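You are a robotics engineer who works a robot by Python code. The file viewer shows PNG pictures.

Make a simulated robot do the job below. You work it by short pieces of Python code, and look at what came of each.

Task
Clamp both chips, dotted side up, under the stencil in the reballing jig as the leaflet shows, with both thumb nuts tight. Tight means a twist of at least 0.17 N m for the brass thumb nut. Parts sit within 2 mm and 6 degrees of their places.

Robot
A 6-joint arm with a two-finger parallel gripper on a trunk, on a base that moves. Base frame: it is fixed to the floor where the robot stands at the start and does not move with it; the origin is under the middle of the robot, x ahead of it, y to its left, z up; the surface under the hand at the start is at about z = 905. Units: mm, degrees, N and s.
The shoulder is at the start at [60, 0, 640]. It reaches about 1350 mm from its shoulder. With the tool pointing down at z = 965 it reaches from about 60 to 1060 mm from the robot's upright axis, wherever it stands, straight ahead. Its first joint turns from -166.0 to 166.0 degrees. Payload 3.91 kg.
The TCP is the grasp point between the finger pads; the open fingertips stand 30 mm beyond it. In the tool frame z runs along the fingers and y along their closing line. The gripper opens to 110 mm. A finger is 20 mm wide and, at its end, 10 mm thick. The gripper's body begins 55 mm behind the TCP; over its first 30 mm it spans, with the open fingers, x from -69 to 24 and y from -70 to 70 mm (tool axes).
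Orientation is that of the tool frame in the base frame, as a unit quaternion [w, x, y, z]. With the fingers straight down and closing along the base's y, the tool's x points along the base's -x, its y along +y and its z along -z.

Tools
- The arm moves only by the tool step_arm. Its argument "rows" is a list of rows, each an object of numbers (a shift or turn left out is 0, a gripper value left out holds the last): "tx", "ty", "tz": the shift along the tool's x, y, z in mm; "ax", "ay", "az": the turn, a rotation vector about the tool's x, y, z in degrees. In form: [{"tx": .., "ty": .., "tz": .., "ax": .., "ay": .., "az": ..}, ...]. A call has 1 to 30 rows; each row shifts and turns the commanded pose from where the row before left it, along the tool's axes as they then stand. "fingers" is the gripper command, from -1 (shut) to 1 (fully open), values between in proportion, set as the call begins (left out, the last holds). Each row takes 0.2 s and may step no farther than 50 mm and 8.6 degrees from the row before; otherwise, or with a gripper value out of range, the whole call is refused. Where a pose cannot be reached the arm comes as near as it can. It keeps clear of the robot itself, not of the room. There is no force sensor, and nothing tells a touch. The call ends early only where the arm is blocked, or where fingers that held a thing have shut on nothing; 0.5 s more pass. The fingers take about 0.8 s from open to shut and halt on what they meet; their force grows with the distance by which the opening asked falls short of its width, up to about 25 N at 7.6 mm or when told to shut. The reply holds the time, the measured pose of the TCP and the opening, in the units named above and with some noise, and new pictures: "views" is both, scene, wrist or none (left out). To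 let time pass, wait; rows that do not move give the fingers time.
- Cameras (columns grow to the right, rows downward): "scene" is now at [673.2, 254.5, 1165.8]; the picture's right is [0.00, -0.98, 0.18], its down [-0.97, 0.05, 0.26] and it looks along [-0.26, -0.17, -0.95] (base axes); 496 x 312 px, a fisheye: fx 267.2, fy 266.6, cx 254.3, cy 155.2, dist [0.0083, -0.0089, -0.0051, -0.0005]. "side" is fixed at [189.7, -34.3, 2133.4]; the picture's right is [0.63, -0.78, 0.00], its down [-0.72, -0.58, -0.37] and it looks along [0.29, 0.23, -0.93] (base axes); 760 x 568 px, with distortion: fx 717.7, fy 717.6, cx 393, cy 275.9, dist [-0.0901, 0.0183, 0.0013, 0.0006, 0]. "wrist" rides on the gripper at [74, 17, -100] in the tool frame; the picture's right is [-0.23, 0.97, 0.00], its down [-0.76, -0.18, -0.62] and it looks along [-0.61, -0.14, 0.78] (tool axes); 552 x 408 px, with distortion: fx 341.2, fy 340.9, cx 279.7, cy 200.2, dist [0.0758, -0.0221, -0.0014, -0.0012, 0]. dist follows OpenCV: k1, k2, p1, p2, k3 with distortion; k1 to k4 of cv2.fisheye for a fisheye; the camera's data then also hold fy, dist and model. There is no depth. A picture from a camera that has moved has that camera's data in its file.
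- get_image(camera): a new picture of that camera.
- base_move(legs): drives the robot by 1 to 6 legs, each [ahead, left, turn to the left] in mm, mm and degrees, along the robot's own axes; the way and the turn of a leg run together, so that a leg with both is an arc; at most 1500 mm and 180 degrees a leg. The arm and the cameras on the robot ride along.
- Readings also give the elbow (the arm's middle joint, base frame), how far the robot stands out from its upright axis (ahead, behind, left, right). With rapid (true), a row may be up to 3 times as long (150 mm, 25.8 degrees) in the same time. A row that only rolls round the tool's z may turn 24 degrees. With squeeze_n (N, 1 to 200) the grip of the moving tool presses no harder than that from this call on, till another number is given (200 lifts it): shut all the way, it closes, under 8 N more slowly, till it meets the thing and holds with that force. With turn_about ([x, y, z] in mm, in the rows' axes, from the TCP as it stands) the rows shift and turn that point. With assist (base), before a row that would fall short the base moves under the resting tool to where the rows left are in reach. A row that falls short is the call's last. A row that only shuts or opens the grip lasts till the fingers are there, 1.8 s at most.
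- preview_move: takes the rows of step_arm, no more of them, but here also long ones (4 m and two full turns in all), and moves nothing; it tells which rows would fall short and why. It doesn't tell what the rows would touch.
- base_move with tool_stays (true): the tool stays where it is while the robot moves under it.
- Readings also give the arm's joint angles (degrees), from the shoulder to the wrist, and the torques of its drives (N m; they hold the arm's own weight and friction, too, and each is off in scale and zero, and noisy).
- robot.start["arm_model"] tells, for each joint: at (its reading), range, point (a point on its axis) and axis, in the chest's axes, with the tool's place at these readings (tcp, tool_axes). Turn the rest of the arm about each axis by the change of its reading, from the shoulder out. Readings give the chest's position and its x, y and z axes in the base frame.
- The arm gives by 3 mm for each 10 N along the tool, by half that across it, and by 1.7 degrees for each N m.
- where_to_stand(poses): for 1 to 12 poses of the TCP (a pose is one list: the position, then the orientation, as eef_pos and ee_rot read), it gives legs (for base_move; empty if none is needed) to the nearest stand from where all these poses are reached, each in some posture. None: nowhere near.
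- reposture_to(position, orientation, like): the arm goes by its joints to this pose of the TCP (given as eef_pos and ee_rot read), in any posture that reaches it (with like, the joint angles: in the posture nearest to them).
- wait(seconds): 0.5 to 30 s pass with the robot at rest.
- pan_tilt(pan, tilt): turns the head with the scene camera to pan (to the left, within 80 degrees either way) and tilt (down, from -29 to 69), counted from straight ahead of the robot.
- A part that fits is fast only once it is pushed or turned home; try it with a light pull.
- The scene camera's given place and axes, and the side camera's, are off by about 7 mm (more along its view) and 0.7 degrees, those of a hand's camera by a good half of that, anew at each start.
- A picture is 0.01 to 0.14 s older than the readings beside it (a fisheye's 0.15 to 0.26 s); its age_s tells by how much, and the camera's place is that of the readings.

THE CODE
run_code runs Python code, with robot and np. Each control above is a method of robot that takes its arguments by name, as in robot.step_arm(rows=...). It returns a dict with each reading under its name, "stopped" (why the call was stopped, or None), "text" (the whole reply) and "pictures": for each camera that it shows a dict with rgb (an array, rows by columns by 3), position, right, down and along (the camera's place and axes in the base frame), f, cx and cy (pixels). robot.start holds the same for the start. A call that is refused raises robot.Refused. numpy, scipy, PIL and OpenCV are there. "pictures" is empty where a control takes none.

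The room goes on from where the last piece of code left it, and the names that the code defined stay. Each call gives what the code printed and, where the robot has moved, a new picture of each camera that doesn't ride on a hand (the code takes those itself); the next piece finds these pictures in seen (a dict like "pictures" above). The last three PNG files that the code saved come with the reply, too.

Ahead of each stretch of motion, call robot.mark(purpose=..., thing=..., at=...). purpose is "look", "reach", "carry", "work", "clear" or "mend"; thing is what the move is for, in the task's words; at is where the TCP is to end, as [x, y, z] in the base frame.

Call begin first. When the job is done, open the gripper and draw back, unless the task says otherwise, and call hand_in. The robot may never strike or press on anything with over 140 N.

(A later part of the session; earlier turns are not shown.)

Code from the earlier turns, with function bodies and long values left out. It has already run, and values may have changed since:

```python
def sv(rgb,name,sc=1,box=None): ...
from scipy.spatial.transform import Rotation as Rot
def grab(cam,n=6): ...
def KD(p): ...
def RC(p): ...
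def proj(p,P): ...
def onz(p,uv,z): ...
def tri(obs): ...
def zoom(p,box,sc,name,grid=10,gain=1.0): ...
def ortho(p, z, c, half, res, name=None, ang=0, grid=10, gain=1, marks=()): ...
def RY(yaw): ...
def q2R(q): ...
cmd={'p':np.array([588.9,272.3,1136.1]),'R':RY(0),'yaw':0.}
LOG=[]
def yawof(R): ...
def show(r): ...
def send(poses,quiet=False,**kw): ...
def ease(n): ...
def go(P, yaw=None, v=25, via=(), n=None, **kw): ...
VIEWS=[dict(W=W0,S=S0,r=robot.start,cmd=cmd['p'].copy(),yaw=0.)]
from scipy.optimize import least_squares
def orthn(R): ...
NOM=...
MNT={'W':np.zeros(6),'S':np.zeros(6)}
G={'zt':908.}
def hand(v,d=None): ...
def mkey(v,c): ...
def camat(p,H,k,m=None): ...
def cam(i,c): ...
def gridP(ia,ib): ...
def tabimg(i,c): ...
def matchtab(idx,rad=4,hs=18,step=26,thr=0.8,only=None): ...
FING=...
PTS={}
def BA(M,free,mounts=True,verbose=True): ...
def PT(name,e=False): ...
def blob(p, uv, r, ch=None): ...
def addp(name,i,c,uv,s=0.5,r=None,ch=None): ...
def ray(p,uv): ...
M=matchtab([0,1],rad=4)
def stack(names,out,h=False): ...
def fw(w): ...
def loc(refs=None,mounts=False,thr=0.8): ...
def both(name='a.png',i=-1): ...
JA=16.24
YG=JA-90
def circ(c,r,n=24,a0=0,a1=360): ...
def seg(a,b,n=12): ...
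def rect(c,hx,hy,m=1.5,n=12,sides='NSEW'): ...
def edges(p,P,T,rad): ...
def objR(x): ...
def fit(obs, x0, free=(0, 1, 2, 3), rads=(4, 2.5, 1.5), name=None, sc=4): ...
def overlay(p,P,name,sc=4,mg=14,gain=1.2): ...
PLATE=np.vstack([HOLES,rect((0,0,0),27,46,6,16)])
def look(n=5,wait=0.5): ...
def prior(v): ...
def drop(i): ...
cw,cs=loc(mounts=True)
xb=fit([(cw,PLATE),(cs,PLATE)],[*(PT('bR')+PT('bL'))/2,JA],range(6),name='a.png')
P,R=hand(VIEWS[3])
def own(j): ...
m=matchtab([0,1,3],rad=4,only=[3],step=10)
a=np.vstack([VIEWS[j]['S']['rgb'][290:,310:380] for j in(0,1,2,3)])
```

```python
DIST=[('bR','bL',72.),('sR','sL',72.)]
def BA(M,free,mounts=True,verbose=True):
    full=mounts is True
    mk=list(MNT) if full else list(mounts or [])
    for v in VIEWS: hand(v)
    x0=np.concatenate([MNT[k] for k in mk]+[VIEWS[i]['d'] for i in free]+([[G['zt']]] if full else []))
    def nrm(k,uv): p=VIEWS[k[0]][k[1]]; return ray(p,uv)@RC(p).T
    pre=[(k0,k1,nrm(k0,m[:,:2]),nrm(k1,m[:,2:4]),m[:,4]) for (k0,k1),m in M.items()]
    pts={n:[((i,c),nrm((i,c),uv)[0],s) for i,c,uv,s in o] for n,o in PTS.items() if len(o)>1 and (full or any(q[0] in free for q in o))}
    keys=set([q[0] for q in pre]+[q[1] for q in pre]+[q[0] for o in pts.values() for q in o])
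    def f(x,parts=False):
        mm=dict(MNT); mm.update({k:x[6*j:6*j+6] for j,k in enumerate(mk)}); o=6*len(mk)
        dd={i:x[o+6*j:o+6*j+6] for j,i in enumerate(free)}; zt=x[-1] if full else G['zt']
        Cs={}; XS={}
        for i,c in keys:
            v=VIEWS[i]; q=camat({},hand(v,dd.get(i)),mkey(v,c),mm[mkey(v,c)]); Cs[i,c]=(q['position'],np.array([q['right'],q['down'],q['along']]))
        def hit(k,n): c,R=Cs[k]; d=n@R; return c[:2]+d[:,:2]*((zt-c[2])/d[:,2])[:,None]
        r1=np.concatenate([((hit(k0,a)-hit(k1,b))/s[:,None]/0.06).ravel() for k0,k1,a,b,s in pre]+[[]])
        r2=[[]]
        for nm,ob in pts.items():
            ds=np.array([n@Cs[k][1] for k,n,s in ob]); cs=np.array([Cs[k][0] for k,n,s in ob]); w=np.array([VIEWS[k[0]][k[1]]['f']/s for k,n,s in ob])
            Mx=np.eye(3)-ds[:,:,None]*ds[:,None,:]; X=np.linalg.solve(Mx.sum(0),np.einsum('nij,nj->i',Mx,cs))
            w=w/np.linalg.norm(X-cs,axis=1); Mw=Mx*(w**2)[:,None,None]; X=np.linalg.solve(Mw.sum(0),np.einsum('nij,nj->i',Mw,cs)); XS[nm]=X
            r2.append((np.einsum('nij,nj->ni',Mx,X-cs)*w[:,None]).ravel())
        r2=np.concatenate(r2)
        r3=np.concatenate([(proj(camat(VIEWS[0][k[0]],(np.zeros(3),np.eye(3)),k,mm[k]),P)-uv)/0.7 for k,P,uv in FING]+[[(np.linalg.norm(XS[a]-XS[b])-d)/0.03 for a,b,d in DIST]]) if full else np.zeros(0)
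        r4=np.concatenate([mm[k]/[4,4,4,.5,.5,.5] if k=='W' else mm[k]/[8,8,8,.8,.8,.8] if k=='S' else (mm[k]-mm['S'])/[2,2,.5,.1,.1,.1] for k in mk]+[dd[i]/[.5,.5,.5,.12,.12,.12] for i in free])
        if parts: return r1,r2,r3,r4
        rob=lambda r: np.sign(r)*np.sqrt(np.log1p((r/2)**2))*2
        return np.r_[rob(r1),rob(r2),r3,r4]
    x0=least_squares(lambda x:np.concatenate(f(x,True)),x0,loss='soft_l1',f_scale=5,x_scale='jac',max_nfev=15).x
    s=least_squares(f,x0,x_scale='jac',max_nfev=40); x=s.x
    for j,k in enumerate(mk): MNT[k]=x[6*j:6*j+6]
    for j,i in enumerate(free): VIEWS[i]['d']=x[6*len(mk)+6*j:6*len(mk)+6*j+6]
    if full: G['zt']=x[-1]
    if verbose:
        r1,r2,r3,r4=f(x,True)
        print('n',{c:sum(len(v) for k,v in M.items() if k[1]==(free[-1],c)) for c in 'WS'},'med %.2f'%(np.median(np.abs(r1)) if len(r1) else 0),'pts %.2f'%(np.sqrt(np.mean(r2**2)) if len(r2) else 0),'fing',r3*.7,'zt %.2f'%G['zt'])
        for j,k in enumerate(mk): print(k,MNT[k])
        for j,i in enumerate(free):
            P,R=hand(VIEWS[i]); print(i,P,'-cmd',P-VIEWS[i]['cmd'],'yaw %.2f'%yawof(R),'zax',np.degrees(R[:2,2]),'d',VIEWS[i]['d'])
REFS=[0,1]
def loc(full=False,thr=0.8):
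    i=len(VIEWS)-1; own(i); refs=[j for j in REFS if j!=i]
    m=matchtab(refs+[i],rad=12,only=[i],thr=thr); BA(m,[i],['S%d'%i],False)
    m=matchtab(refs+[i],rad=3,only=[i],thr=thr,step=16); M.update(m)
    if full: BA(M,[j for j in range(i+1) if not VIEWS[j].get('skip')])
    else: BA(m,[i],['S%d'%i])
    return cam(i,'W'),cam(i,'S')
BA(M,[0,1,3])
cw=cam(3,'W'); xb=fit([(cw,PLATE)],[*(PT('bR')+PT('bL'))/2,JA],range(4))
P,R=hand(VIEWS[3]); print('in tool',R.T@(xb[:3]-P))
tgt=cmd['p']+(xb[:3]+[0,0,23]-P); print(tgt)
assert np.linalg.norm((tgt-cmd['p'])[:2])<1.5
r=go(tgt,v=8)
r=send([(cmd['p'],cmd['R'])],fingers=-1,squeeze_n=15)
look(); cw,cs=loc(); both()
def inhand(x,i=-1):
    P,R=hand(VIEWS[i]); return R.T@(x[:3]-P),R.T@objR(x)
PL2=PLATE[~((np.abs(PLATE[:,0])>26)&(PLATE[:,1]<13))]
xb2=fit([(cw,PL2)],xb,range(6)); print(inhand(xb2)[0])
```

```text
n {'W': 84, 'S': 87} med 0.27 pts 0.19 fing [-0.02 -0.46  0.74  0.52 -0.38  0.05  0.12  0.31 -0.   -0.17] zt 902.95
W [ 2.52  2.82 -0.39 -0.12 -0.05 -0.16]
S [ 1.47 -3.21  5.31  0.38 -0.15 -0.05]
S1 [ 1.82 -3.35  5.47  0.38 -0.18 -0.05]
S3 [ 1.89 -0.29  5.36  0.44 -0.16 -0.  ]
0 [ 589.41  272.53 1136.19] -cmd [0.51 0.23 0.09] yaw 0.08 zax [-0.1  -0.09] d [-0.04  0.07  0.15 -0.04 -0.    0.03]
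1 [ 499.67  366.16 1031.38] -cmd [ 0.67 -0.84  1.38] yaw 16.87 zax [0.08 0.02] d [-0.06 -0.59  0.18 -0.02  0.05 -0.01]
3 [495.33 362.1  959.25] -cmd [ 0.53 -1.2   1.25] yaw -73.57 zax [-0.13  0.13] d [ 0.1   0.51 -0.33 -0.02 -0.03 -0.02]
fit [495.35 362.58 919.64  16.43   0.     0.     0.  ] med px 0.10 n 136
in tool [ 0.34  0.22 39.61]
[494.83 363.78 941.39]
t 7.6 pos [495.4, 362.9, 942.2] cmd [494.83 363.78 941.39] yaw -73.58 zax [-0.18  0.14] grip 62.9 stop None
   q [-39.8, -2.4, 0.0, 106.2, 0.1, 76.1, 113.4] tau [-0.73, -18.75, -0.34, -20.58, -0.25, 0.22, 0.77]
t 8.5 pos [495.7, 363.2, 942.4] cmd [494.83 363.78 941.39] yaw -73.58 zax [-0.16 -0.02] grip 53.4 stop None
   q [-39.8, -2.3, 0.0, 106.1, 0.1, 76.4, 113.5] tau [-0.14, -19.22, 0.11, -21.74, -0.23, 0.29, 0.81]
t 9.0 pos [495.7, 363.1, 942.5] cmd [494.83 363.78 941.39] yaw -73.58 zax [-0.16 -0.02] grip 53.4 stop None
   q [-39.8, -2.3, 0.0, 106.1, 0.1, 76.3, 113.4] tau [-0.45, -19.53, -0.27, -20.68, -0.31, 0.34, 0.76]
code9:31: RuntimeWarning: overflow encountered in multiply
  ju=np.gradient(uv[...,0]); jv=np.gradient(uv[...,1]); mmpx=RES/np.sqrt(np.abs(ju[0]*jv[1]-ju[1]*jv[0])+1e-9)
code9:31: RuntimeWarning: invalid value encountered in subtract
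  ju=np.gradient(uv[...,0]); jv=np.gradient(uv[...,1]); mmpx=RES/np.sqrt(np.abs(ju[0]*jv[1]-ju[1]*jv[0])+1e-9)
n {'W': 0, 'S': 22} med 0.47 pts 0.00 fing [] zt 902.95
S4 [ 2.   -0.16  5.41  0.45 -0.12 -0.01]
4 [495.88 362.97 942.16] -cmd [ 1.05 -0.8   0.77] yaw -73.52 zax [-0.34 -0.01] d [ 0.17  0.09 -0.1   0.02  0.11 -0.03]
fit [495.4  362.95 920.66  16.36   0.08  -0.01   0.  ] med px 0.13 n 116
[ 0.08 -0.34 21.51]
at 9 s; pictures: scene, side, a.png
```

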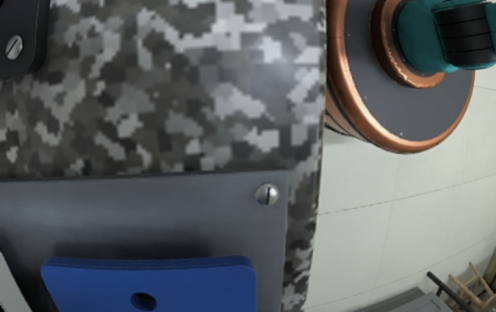

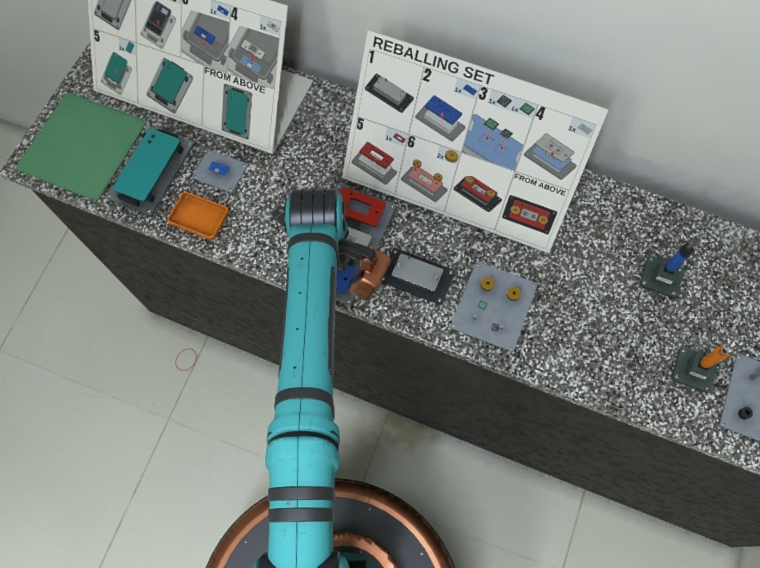

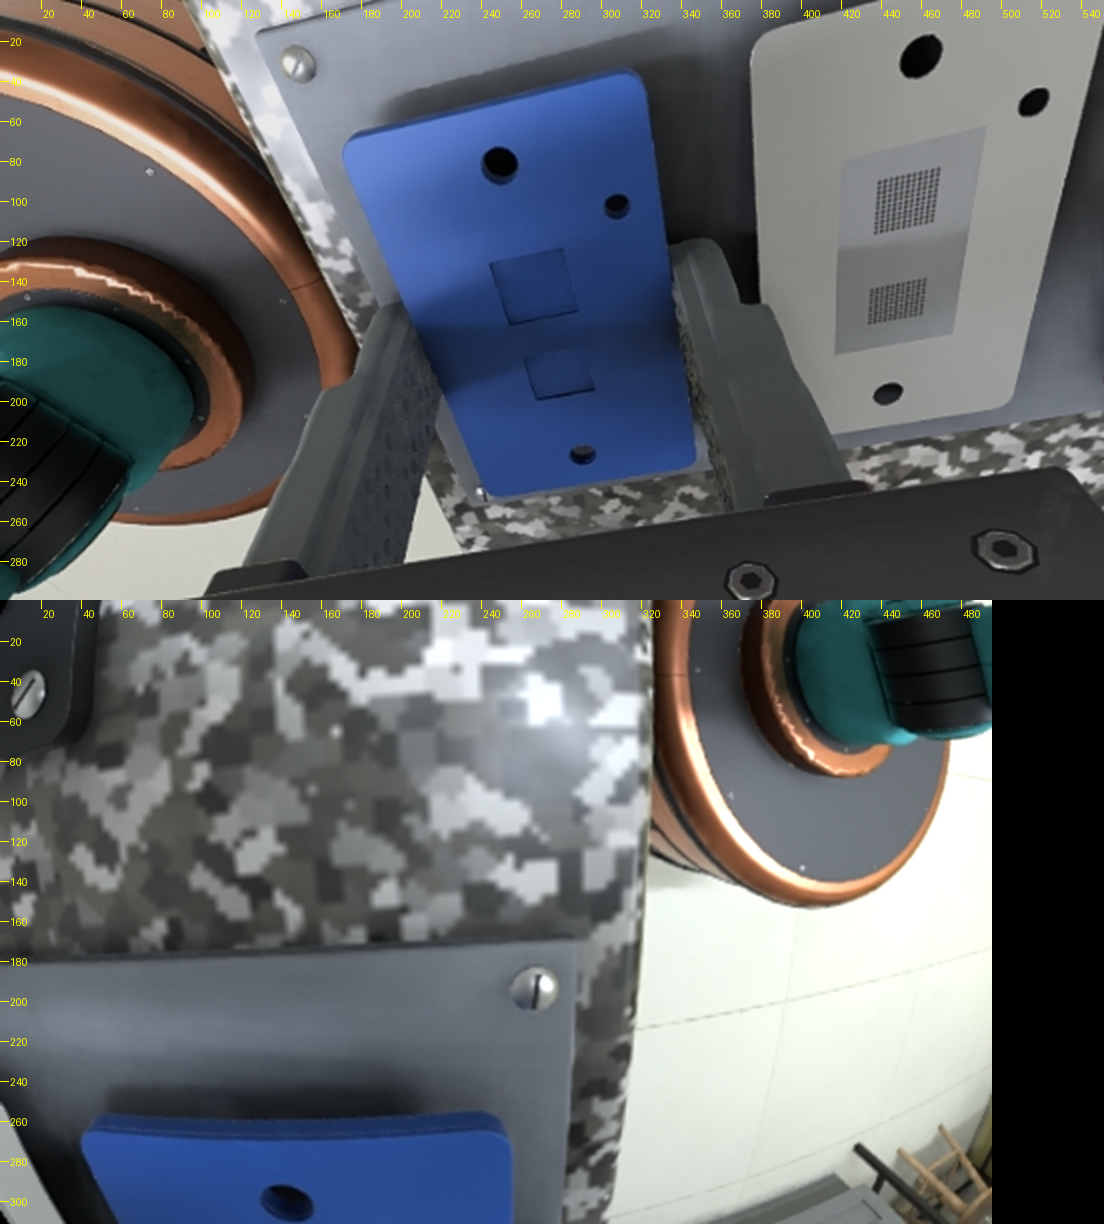

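```python
import warnings; warnings.filterwarnings('ignore')
JT=rect((0,0,0),23,42,5,16)
def fitjig():
    return fit([(cam(0,'S'),JT),(cam(0,'W'),JT),(cam(1,'S'),JT),(cam(1,'W'),rect((0,0,0),23,42,5,16,'S')[2:])],[595.3,233.7,925,16.4],(0,1,2,3,6))
xj=fitjig()
SL,e=tri([(cam(0,'S'),(188.5,190)),(cam(0,'W'),(270.4,47)),(cam(1,'S'),(396,146.6))]); print(SL,e)
JA=xj[3]
tgt=np.array([xj[0]-0.5,xj[1]+0.8,SL[2]+25.5+4])
robot.mark(purpose='carry',thing='blue nest plate',at=[float(xj[0]),float(xj[1]),float(xj[2]+25.5)])
p0=cmd['p'].copy()
r=go(tgt,YG,v=16,via=[p0+[0,0,60],p0+[0,0,70],tgt+[0,0,35]])
look(); cw,cs=loc(); both()
P,R=hand(VIEWS[-1]); xp=fit([(cw,PL2)],[*(P+R@[0.08,-.34,21.5]),JA],range(6),name='b.png'); print(inhand(xp)[0],xp[:4]-xj[:4])
```

```text
fit [595.78 233.69 924.88  16.39   0.     0.     0.09] med px 0.10 n 199
[585.76 268.24 946.19] [array([0.2, 0.2]), array([0.1, 0.2]), array([-0.3, -0.1])]
t 12.3 pos [593.7, 231.2, 975.8] cmd [595.28 234.49 975.69] yaw -73.58 zax [-0.16 -0.02] grip 53.4 stop None
   q [-23.5, -1.3, 0.0, 101.3, 0.0, 80.1, 97.1] tau [-0.59, -20.78, -0.26, -20.81, -0.4, 0.15, 0.79]
t 12.8 pos [593.8, 231.3, 975.9] cmd [595.28 234.49 975.69] yaw -73.58 zax [-0.16 -0.02] grip 53.4 stop None
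   q [-23.5, -1.3, 0.0, 101.3, 0.0, 80.1, 97.2] tau [-0.16, -20.54, 0.1, -21.12, -0.16, 0.19, 0.79]
n {'W': 164, 'S': 121} med 0.35 pts 0.00 fing [] zt 902.95
S5 [ 1.63 -0.19  5.54  0.46 -0.09 -0.09]
5 [594.99 232.93 977.  ] -cmd [-0.29 -1.56  1.3 ] yaw -73.58 zax [-0.29 -0.01] d [ 0.67  0.83  0.03 -0.    0.09 -0.04]
fit [594.52 232.95 955.46  16.32  -0.04   0.02   0.  ] med px 0.18 n 114
[ 0.12 -0.35 21.53] [-1.26 -0.75 30.58 -0.07]
at 13 s; pictures: scene, side, a.png, b.png
```

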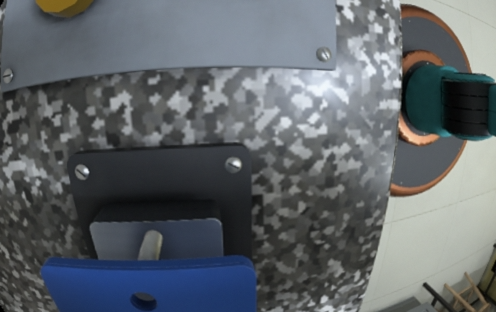

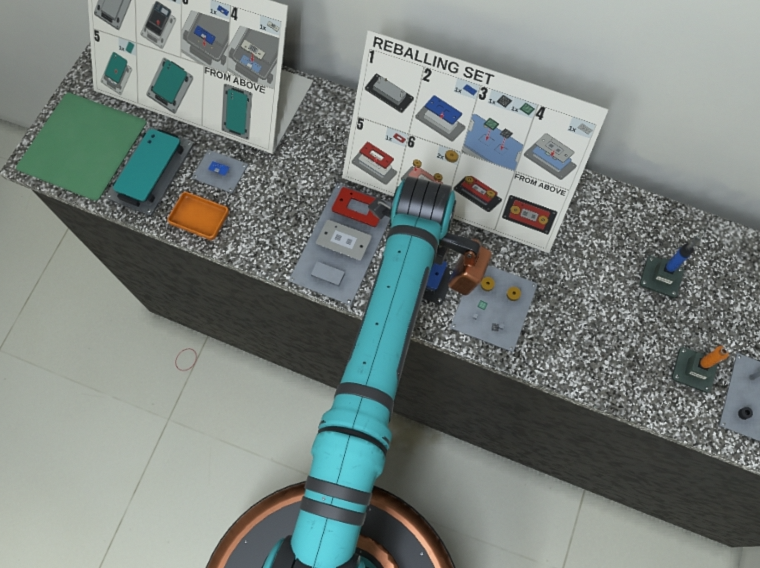

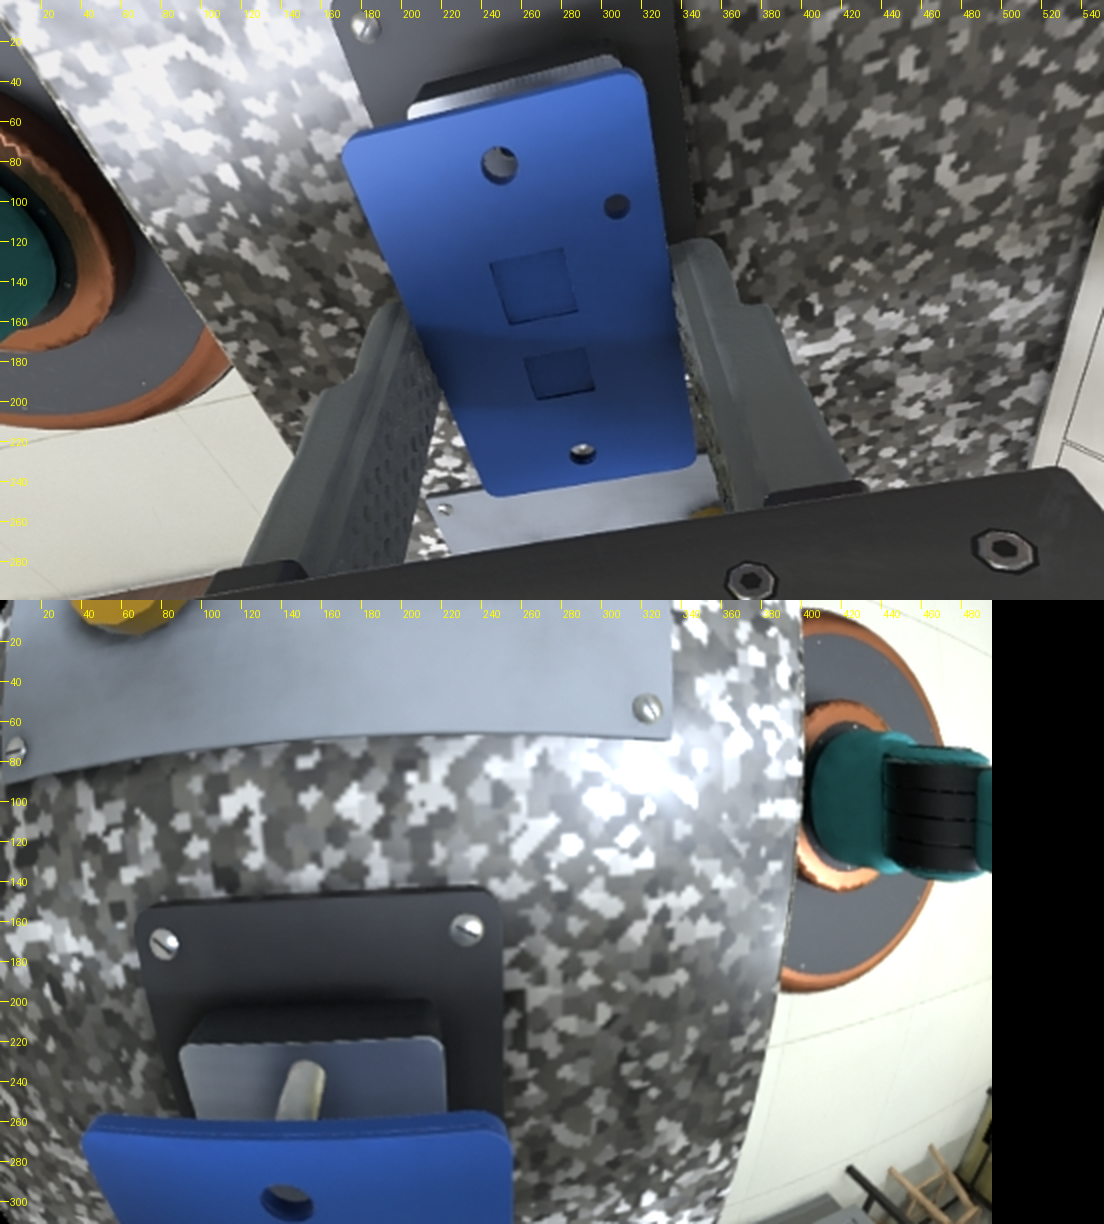

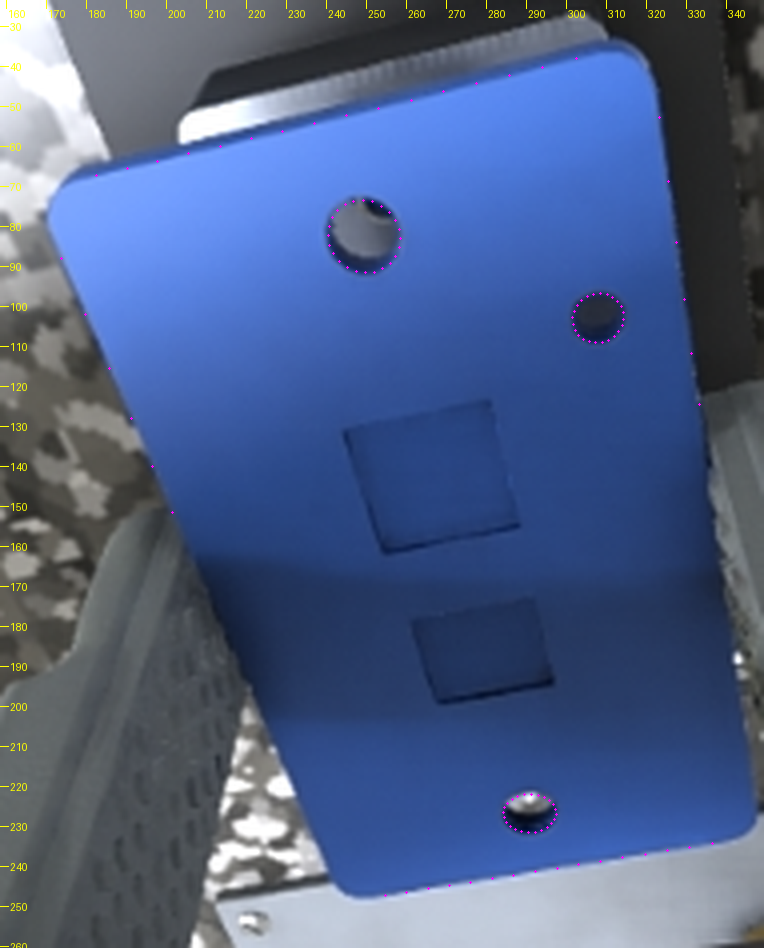

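```python
def fullBA(): BA(M,[j for j in range(len(VIEWS)) if not VIEWS[j].get('skip')])
addp('sP',4,'W',(516,50),r=12); addp('sR',4,'W',(443.5,196),r=11); addp('sL',4,'W',(460,27.5),r=16)
fullBA(); REFS=[0,1,5]
cw,cs=cam(5,'W'),cam(5,'S')
xj=fitjig()
JS=JT[JT[:,1]<-25]
fit([(cs,JS),(cw,rect((0,0,0),23,42,5,16,'W'))],xj,(0,1,2,3),name='a.png')
PW=PL2[PL2[:,1]<45]; PS=PLATE[(PLATE[:,1]<-30)&(PLATE[:,1]>-45)]
xp=fit([(cw,PW),(cs,PS)],xp,range(6),name='b.png'); print(inhand(xp)[0],xp[:4]-xj[:4])
fit([(cw,PW)],xp,range(6));
fit([(cam(4,'W'),PW),(cam(4,'S'),PS)],xb2,range(6));
fit([(cam(3,'W'),PW),(cam(3,'S'),PS)],xb,range(6));
```

```text
n {'W': 164, 'S': 121} med 0.28 pts 0.19 fing [ 0.18 -0.22  0.96  0.68 -0.57  0.03  0.04  0.26 -0.23 -0.  ] zt 903.12
W [ 2.57  3.14 -0.48 -0.06 -0.04 -0.05]
S [ 1.61 -3.29  5.21  0.43 -0.15  0.05]
S1 [ 1.99 -3.39  5.35  0.44 -0.17  0.06]
S3 [ 2.06 -0.35  5.25  0.49 -0.16  0.1 ]
S4 [ 2.03 -0.32  5.19  0.49 -0.12  0.09]
S5 [ 1.77 -0.29  5.43  0.5  -0.08  0.03]
0 [ 589.18  272.33 1136.25] -cmd [0.28 0.03 0.15] yaw 0.08 zax [-0.09 -0.06] d [-0.28 -0.13  0.21 -0.01 -0.01  0.03]
1 [ 499.69  366.05 1031.4 ] -cmd [ 0.69 -0.95  1.4 ] yaw 16.88 zax [0.07 0.07] d [-0.04 -0.7   0.21  0.03  0.06 -0.  ]
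3 [495.18 361.91 959.27] -cmd [ 0.38 -1.39  1.27] yaw -73.56 zax [-0.08  0.13] d [-0.05  0.32 -0.3  -0.03 -0.08 -0.02]
4 [495.8  362.91 942.11] -cmd [ 0.97 -0.86  0.72] yaw -73.52 zax [-0.33 -0.  ] d [ 0.1   0.03 -0.16  0.02  0.1  -0.03]
5 [594.59 232.6  977.03] -cmd [-0.69 -1.9   1.34] yaw -73.57 zax [-0.24 -0.02] d [ 0.27  0.49  0.06 -0.01  0.03 -0.03]
fit [595.39 233.47 925.07  16.28   0.     0.     0.09] med px 0.10 n 200
fit [595.35 233.38 925.07  16.47   0.     0.     0.09] med px 0.15 n 38
fit [594.15 232.8  955.67  16.24  -0.18  -0.01   0.  ] med px 0.19 n 120
[ 0.3  -0.27 21.37] [-1.24 -0.67 30.6  -0.03]
fit [594.1  232.99 955.9   16.22  -0.28   0.02   0.  ] med px 0.21 n 98
fit [495.3  363.29 921.06  16.25  -0.17   0.08   0.  ] med px 0.14 n 122
fit [495.17 362.72 920.16  16.24  -0.07   0.14   0.  ] med px 0.10 n 128
at 13 s; pictures: a.png, b.png
```

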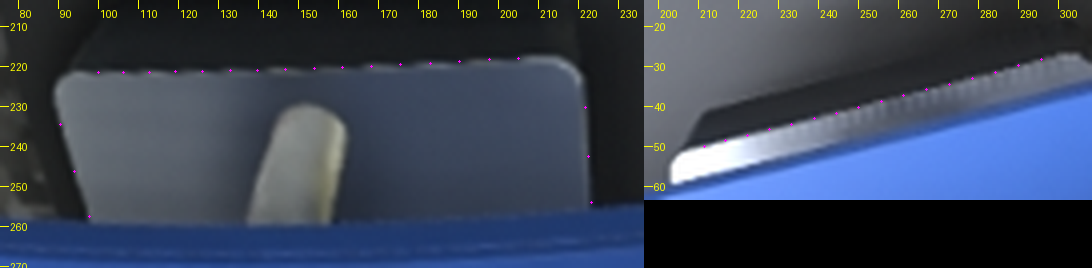

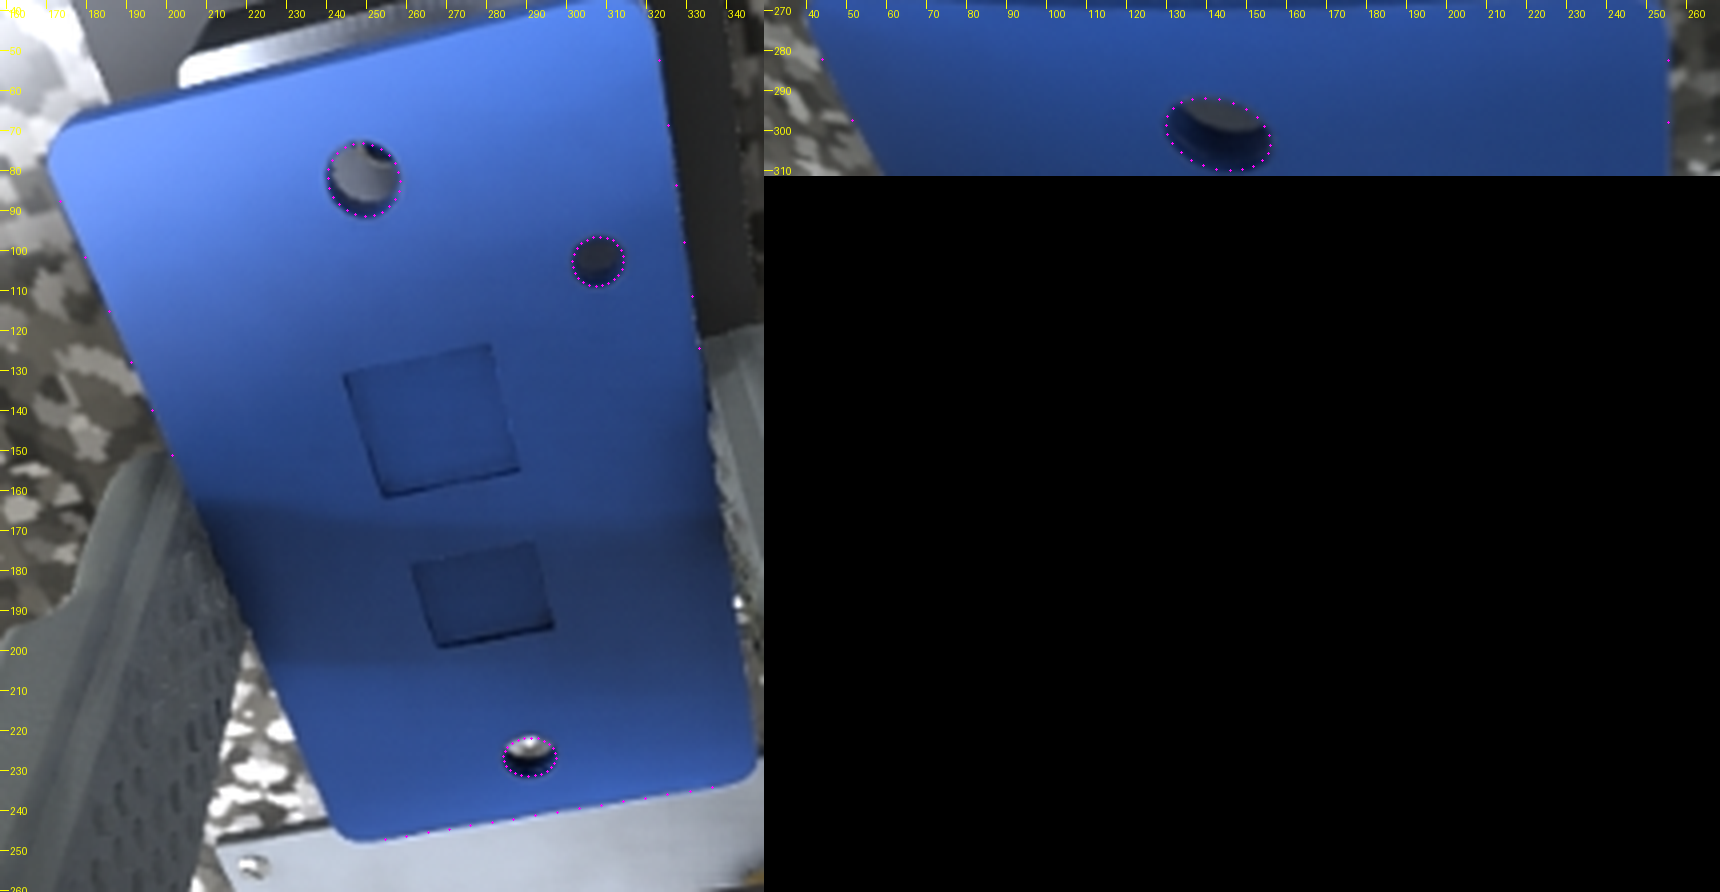

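```python
held=inhand(xp)
def plate_now(name=None,PWm=None):
    global held
    P,R=hand(VIEWS[-1]); x0=np.r_[P+R@held[0],Rot.from_matrix(R@held[1]).as_euler('ZYX',degrees=True)]
    x=fit([(cw,PW if PWm is None else PWm),(cs,PS)],x0,range(6),name=name); held=inhand(x); print('inhand',held[0],'rel jig',x[:4]-xj[:4]); return x
r=go(cmd['p']+[1.24,0.67,-4.3],n=2,quiet=True)
look(); cw,cs=loc(); xp=plate_now('a.png')
```

```text
t 14.0 pos [595.7, 233.6, 973.4] cmd [596.52 235.16 971.39] yaw -73.58 zax [-0.16 -0.02] grip 53.4 stop None
   q [-23.6, -1.0, 0.0, 101.4, 0.0, 79.7, 97.2] tau [-0.21, -21.2, 0.38, -21.43, -0.29, 0.28, 0.75]
n {'W': 159, 'S': 109} med 0.15 pts 0.00 fing [] zt 903.12
S6 [ 1.8  -0.29  5.42  0.5  -0.09  0.03]
6 [596.4  233.98 973.17] -cmd [-0.12 -1.18  1.78] yaw -73.57 zax [-0.24 -0.01] d [ 0.41  0.28  0.1  -0.02 -0.01 -0.02]
fit [595.96 234.18 951.82  16.23  -0.06  -0.03   0.  ] med px 0.19 n 117
inhand [ 0.29 -0.28 21.35] rel jig [ 0.57  0.7  26.75 -0.04]
at 14 s; pictures: scene, side, a.png
```

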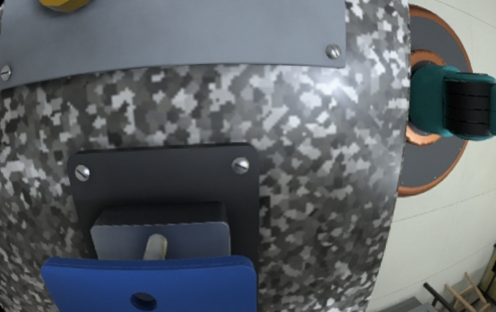

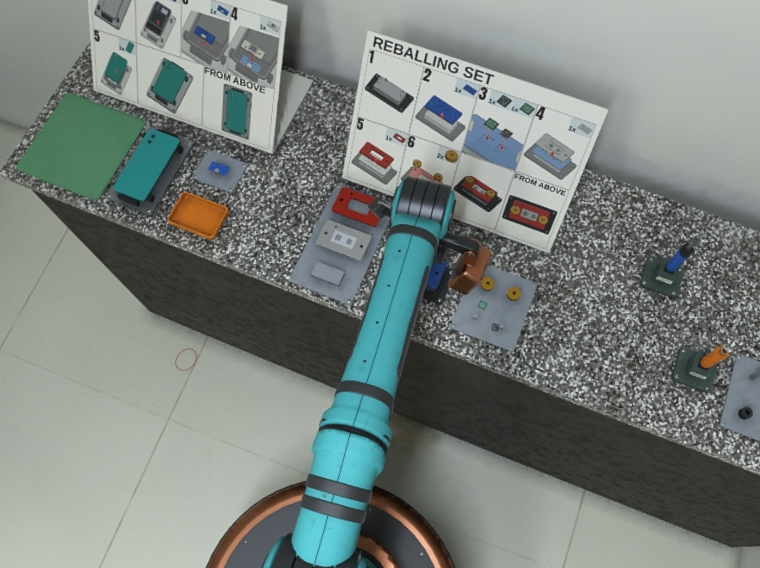

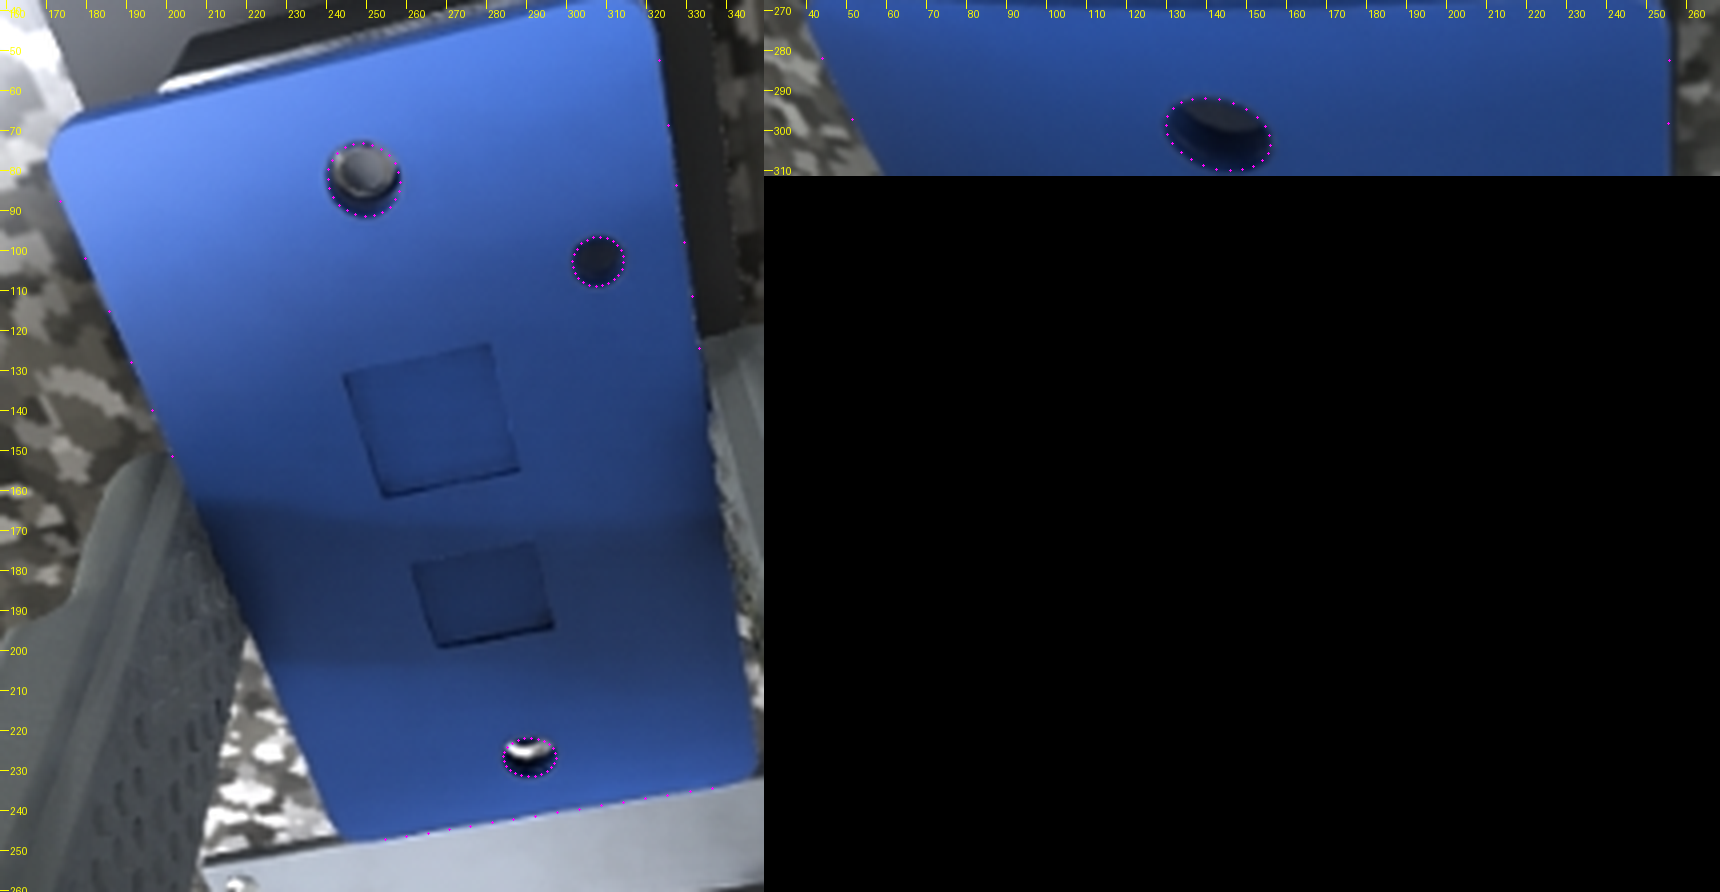

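```python
p0=cmd['p'].copy()
r=send([(p0+[-.5,-.6,-0.7],cmd['R']),(p0+[-.55,-.65,-2],cmd['R']),(p0+[-.55,-.65,-4.5],cmd['R'])])
look(); cw,cs=loc(); xp=plate_now('a.png')
```

```text
t 14.9 pos [594.0, 233.2, 968.8] cmd [595.97 234.51 966.89] yaw -73.58 zax [-0.16 -0.02] grip 53.4 stop None
   q [-23.6, -1.0, 0.0, 102.0, 0.1, 79.1, 97.2] tau [-0.36, -21.37, 0.0, -21.02, -0.18, 0.18, 0.81]
t 15.4 pos [593.9, 233.1, 969.0] cmd [595.97 234.51 966.89] yaw -73.58 zax [-0.16 -0.02] grip 53.4 stop None
   q [-23.6, -1.1, 0.0, 102.0, 0.0, 79.2, 97.2] tau [-0.49, -20.98, -0.41, -21.68, -0.3, 0.25, 0.68]
n {'W': 140, 'S': 109} med 0.17 pts 0.00 fing [] zt 903.12
S7 [ 1.8  -0.26  5.42  0.51 -0.09  0.03]
7 [595.57 233.7  967.97] -cmd [-0.4  -0.81  1.08] yaw -73.57 zax [-0.24 -0.  ] d [ 0.93  0.46 -0.2  -0.01 -0.03 -0.05]
fit [595.09 233.99 946.59  16.16  -0.23  -0.11   0.  ] med px 0.25 n 111
inhand [ 0.38 -0.29 21.39] rel jig [-0.3   0.51 21.52 -0.12]
at 15 s; pictures: scene, side, a.png
```

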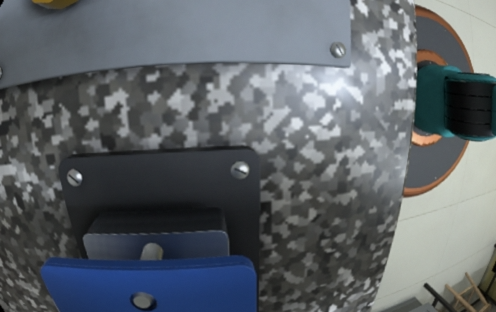

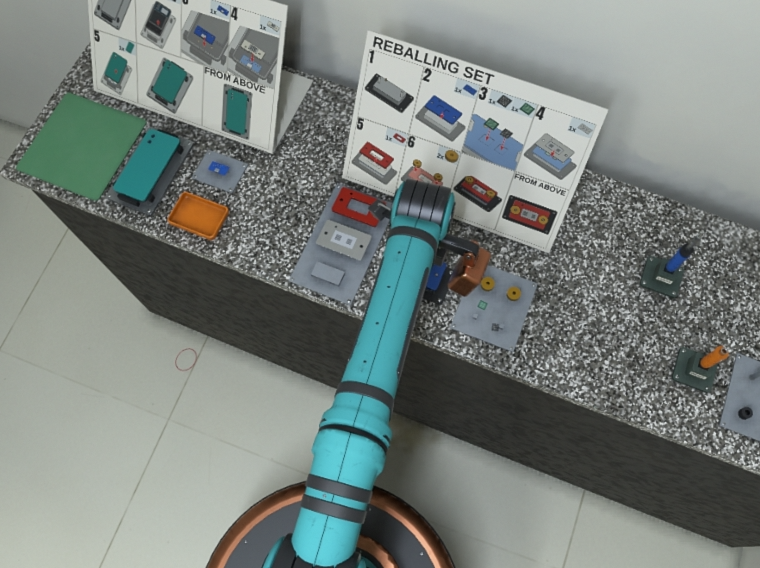

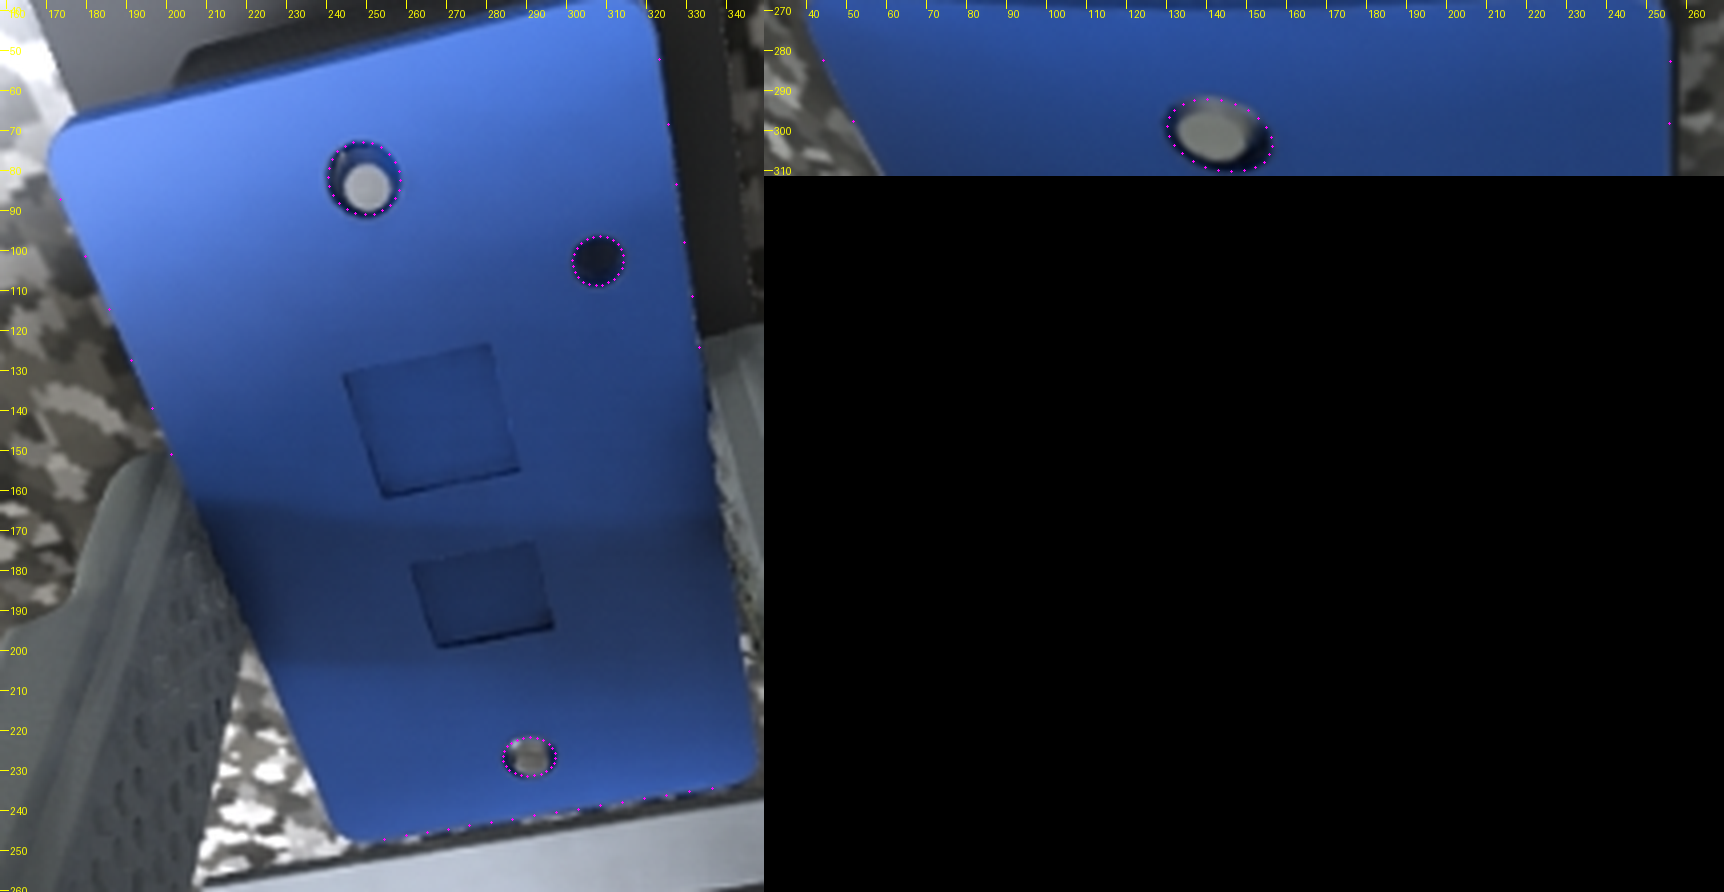

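```python
ST=fit([(cw,circ((0,36,0),2.0)),(cs,circ((0,-36,0),2.0))],[xj[0],xj[1],946.3,xj[3]],(0,1,2,3,6),rads=(2,1.5))
r=go(cmd['p']+[0.25,-0.3,-17.5],v=3.5,quiet=True)
look(); cw,cs=loc(); xp=plate_now('b.png'); both()
```

```text
fit [595.42 233.11 946.12  16.31   0.     0.     0.06] med px 0.09 n 38
t 17.4 pos [594.6, 232.6, 950.3] cmd [596.22 234.21 949.39] yaw -73.49 zax [-0.25  0.05] grip 53.4 stop None
   q [-23.5, -0.8, 0.0, 103.6, 0.1, 77.4, 97.0] tau [0.78, -20.11, 0.04, -20.93, -0.75, 0.23, 0.85]
n {'W': 135, 'S': 71} med 0.22 pts 0.00 fing [] zt 903.12
S8 [ 1.78 -0.27  5.47  0.48 -0.09  0.03]
8 [595.79 232.77 950.45] -cmd [-0.42 -1.44  1.06] yaw -73.49 zax [-0.31  0.02] d [ 0.78 -0.2   0.11 -0.03 -0.02 -0.03]
fit [595.3  232.99 928.95  16.28   0.09  -0.18   0.  ] med px 0.27 n 103
inhand [ 0.31 -0.3  21.5 ] rel jig [-0.09 -0.48  3.89  0.01]
at 17 s; pictures: scene, side, b.png, a.png
```

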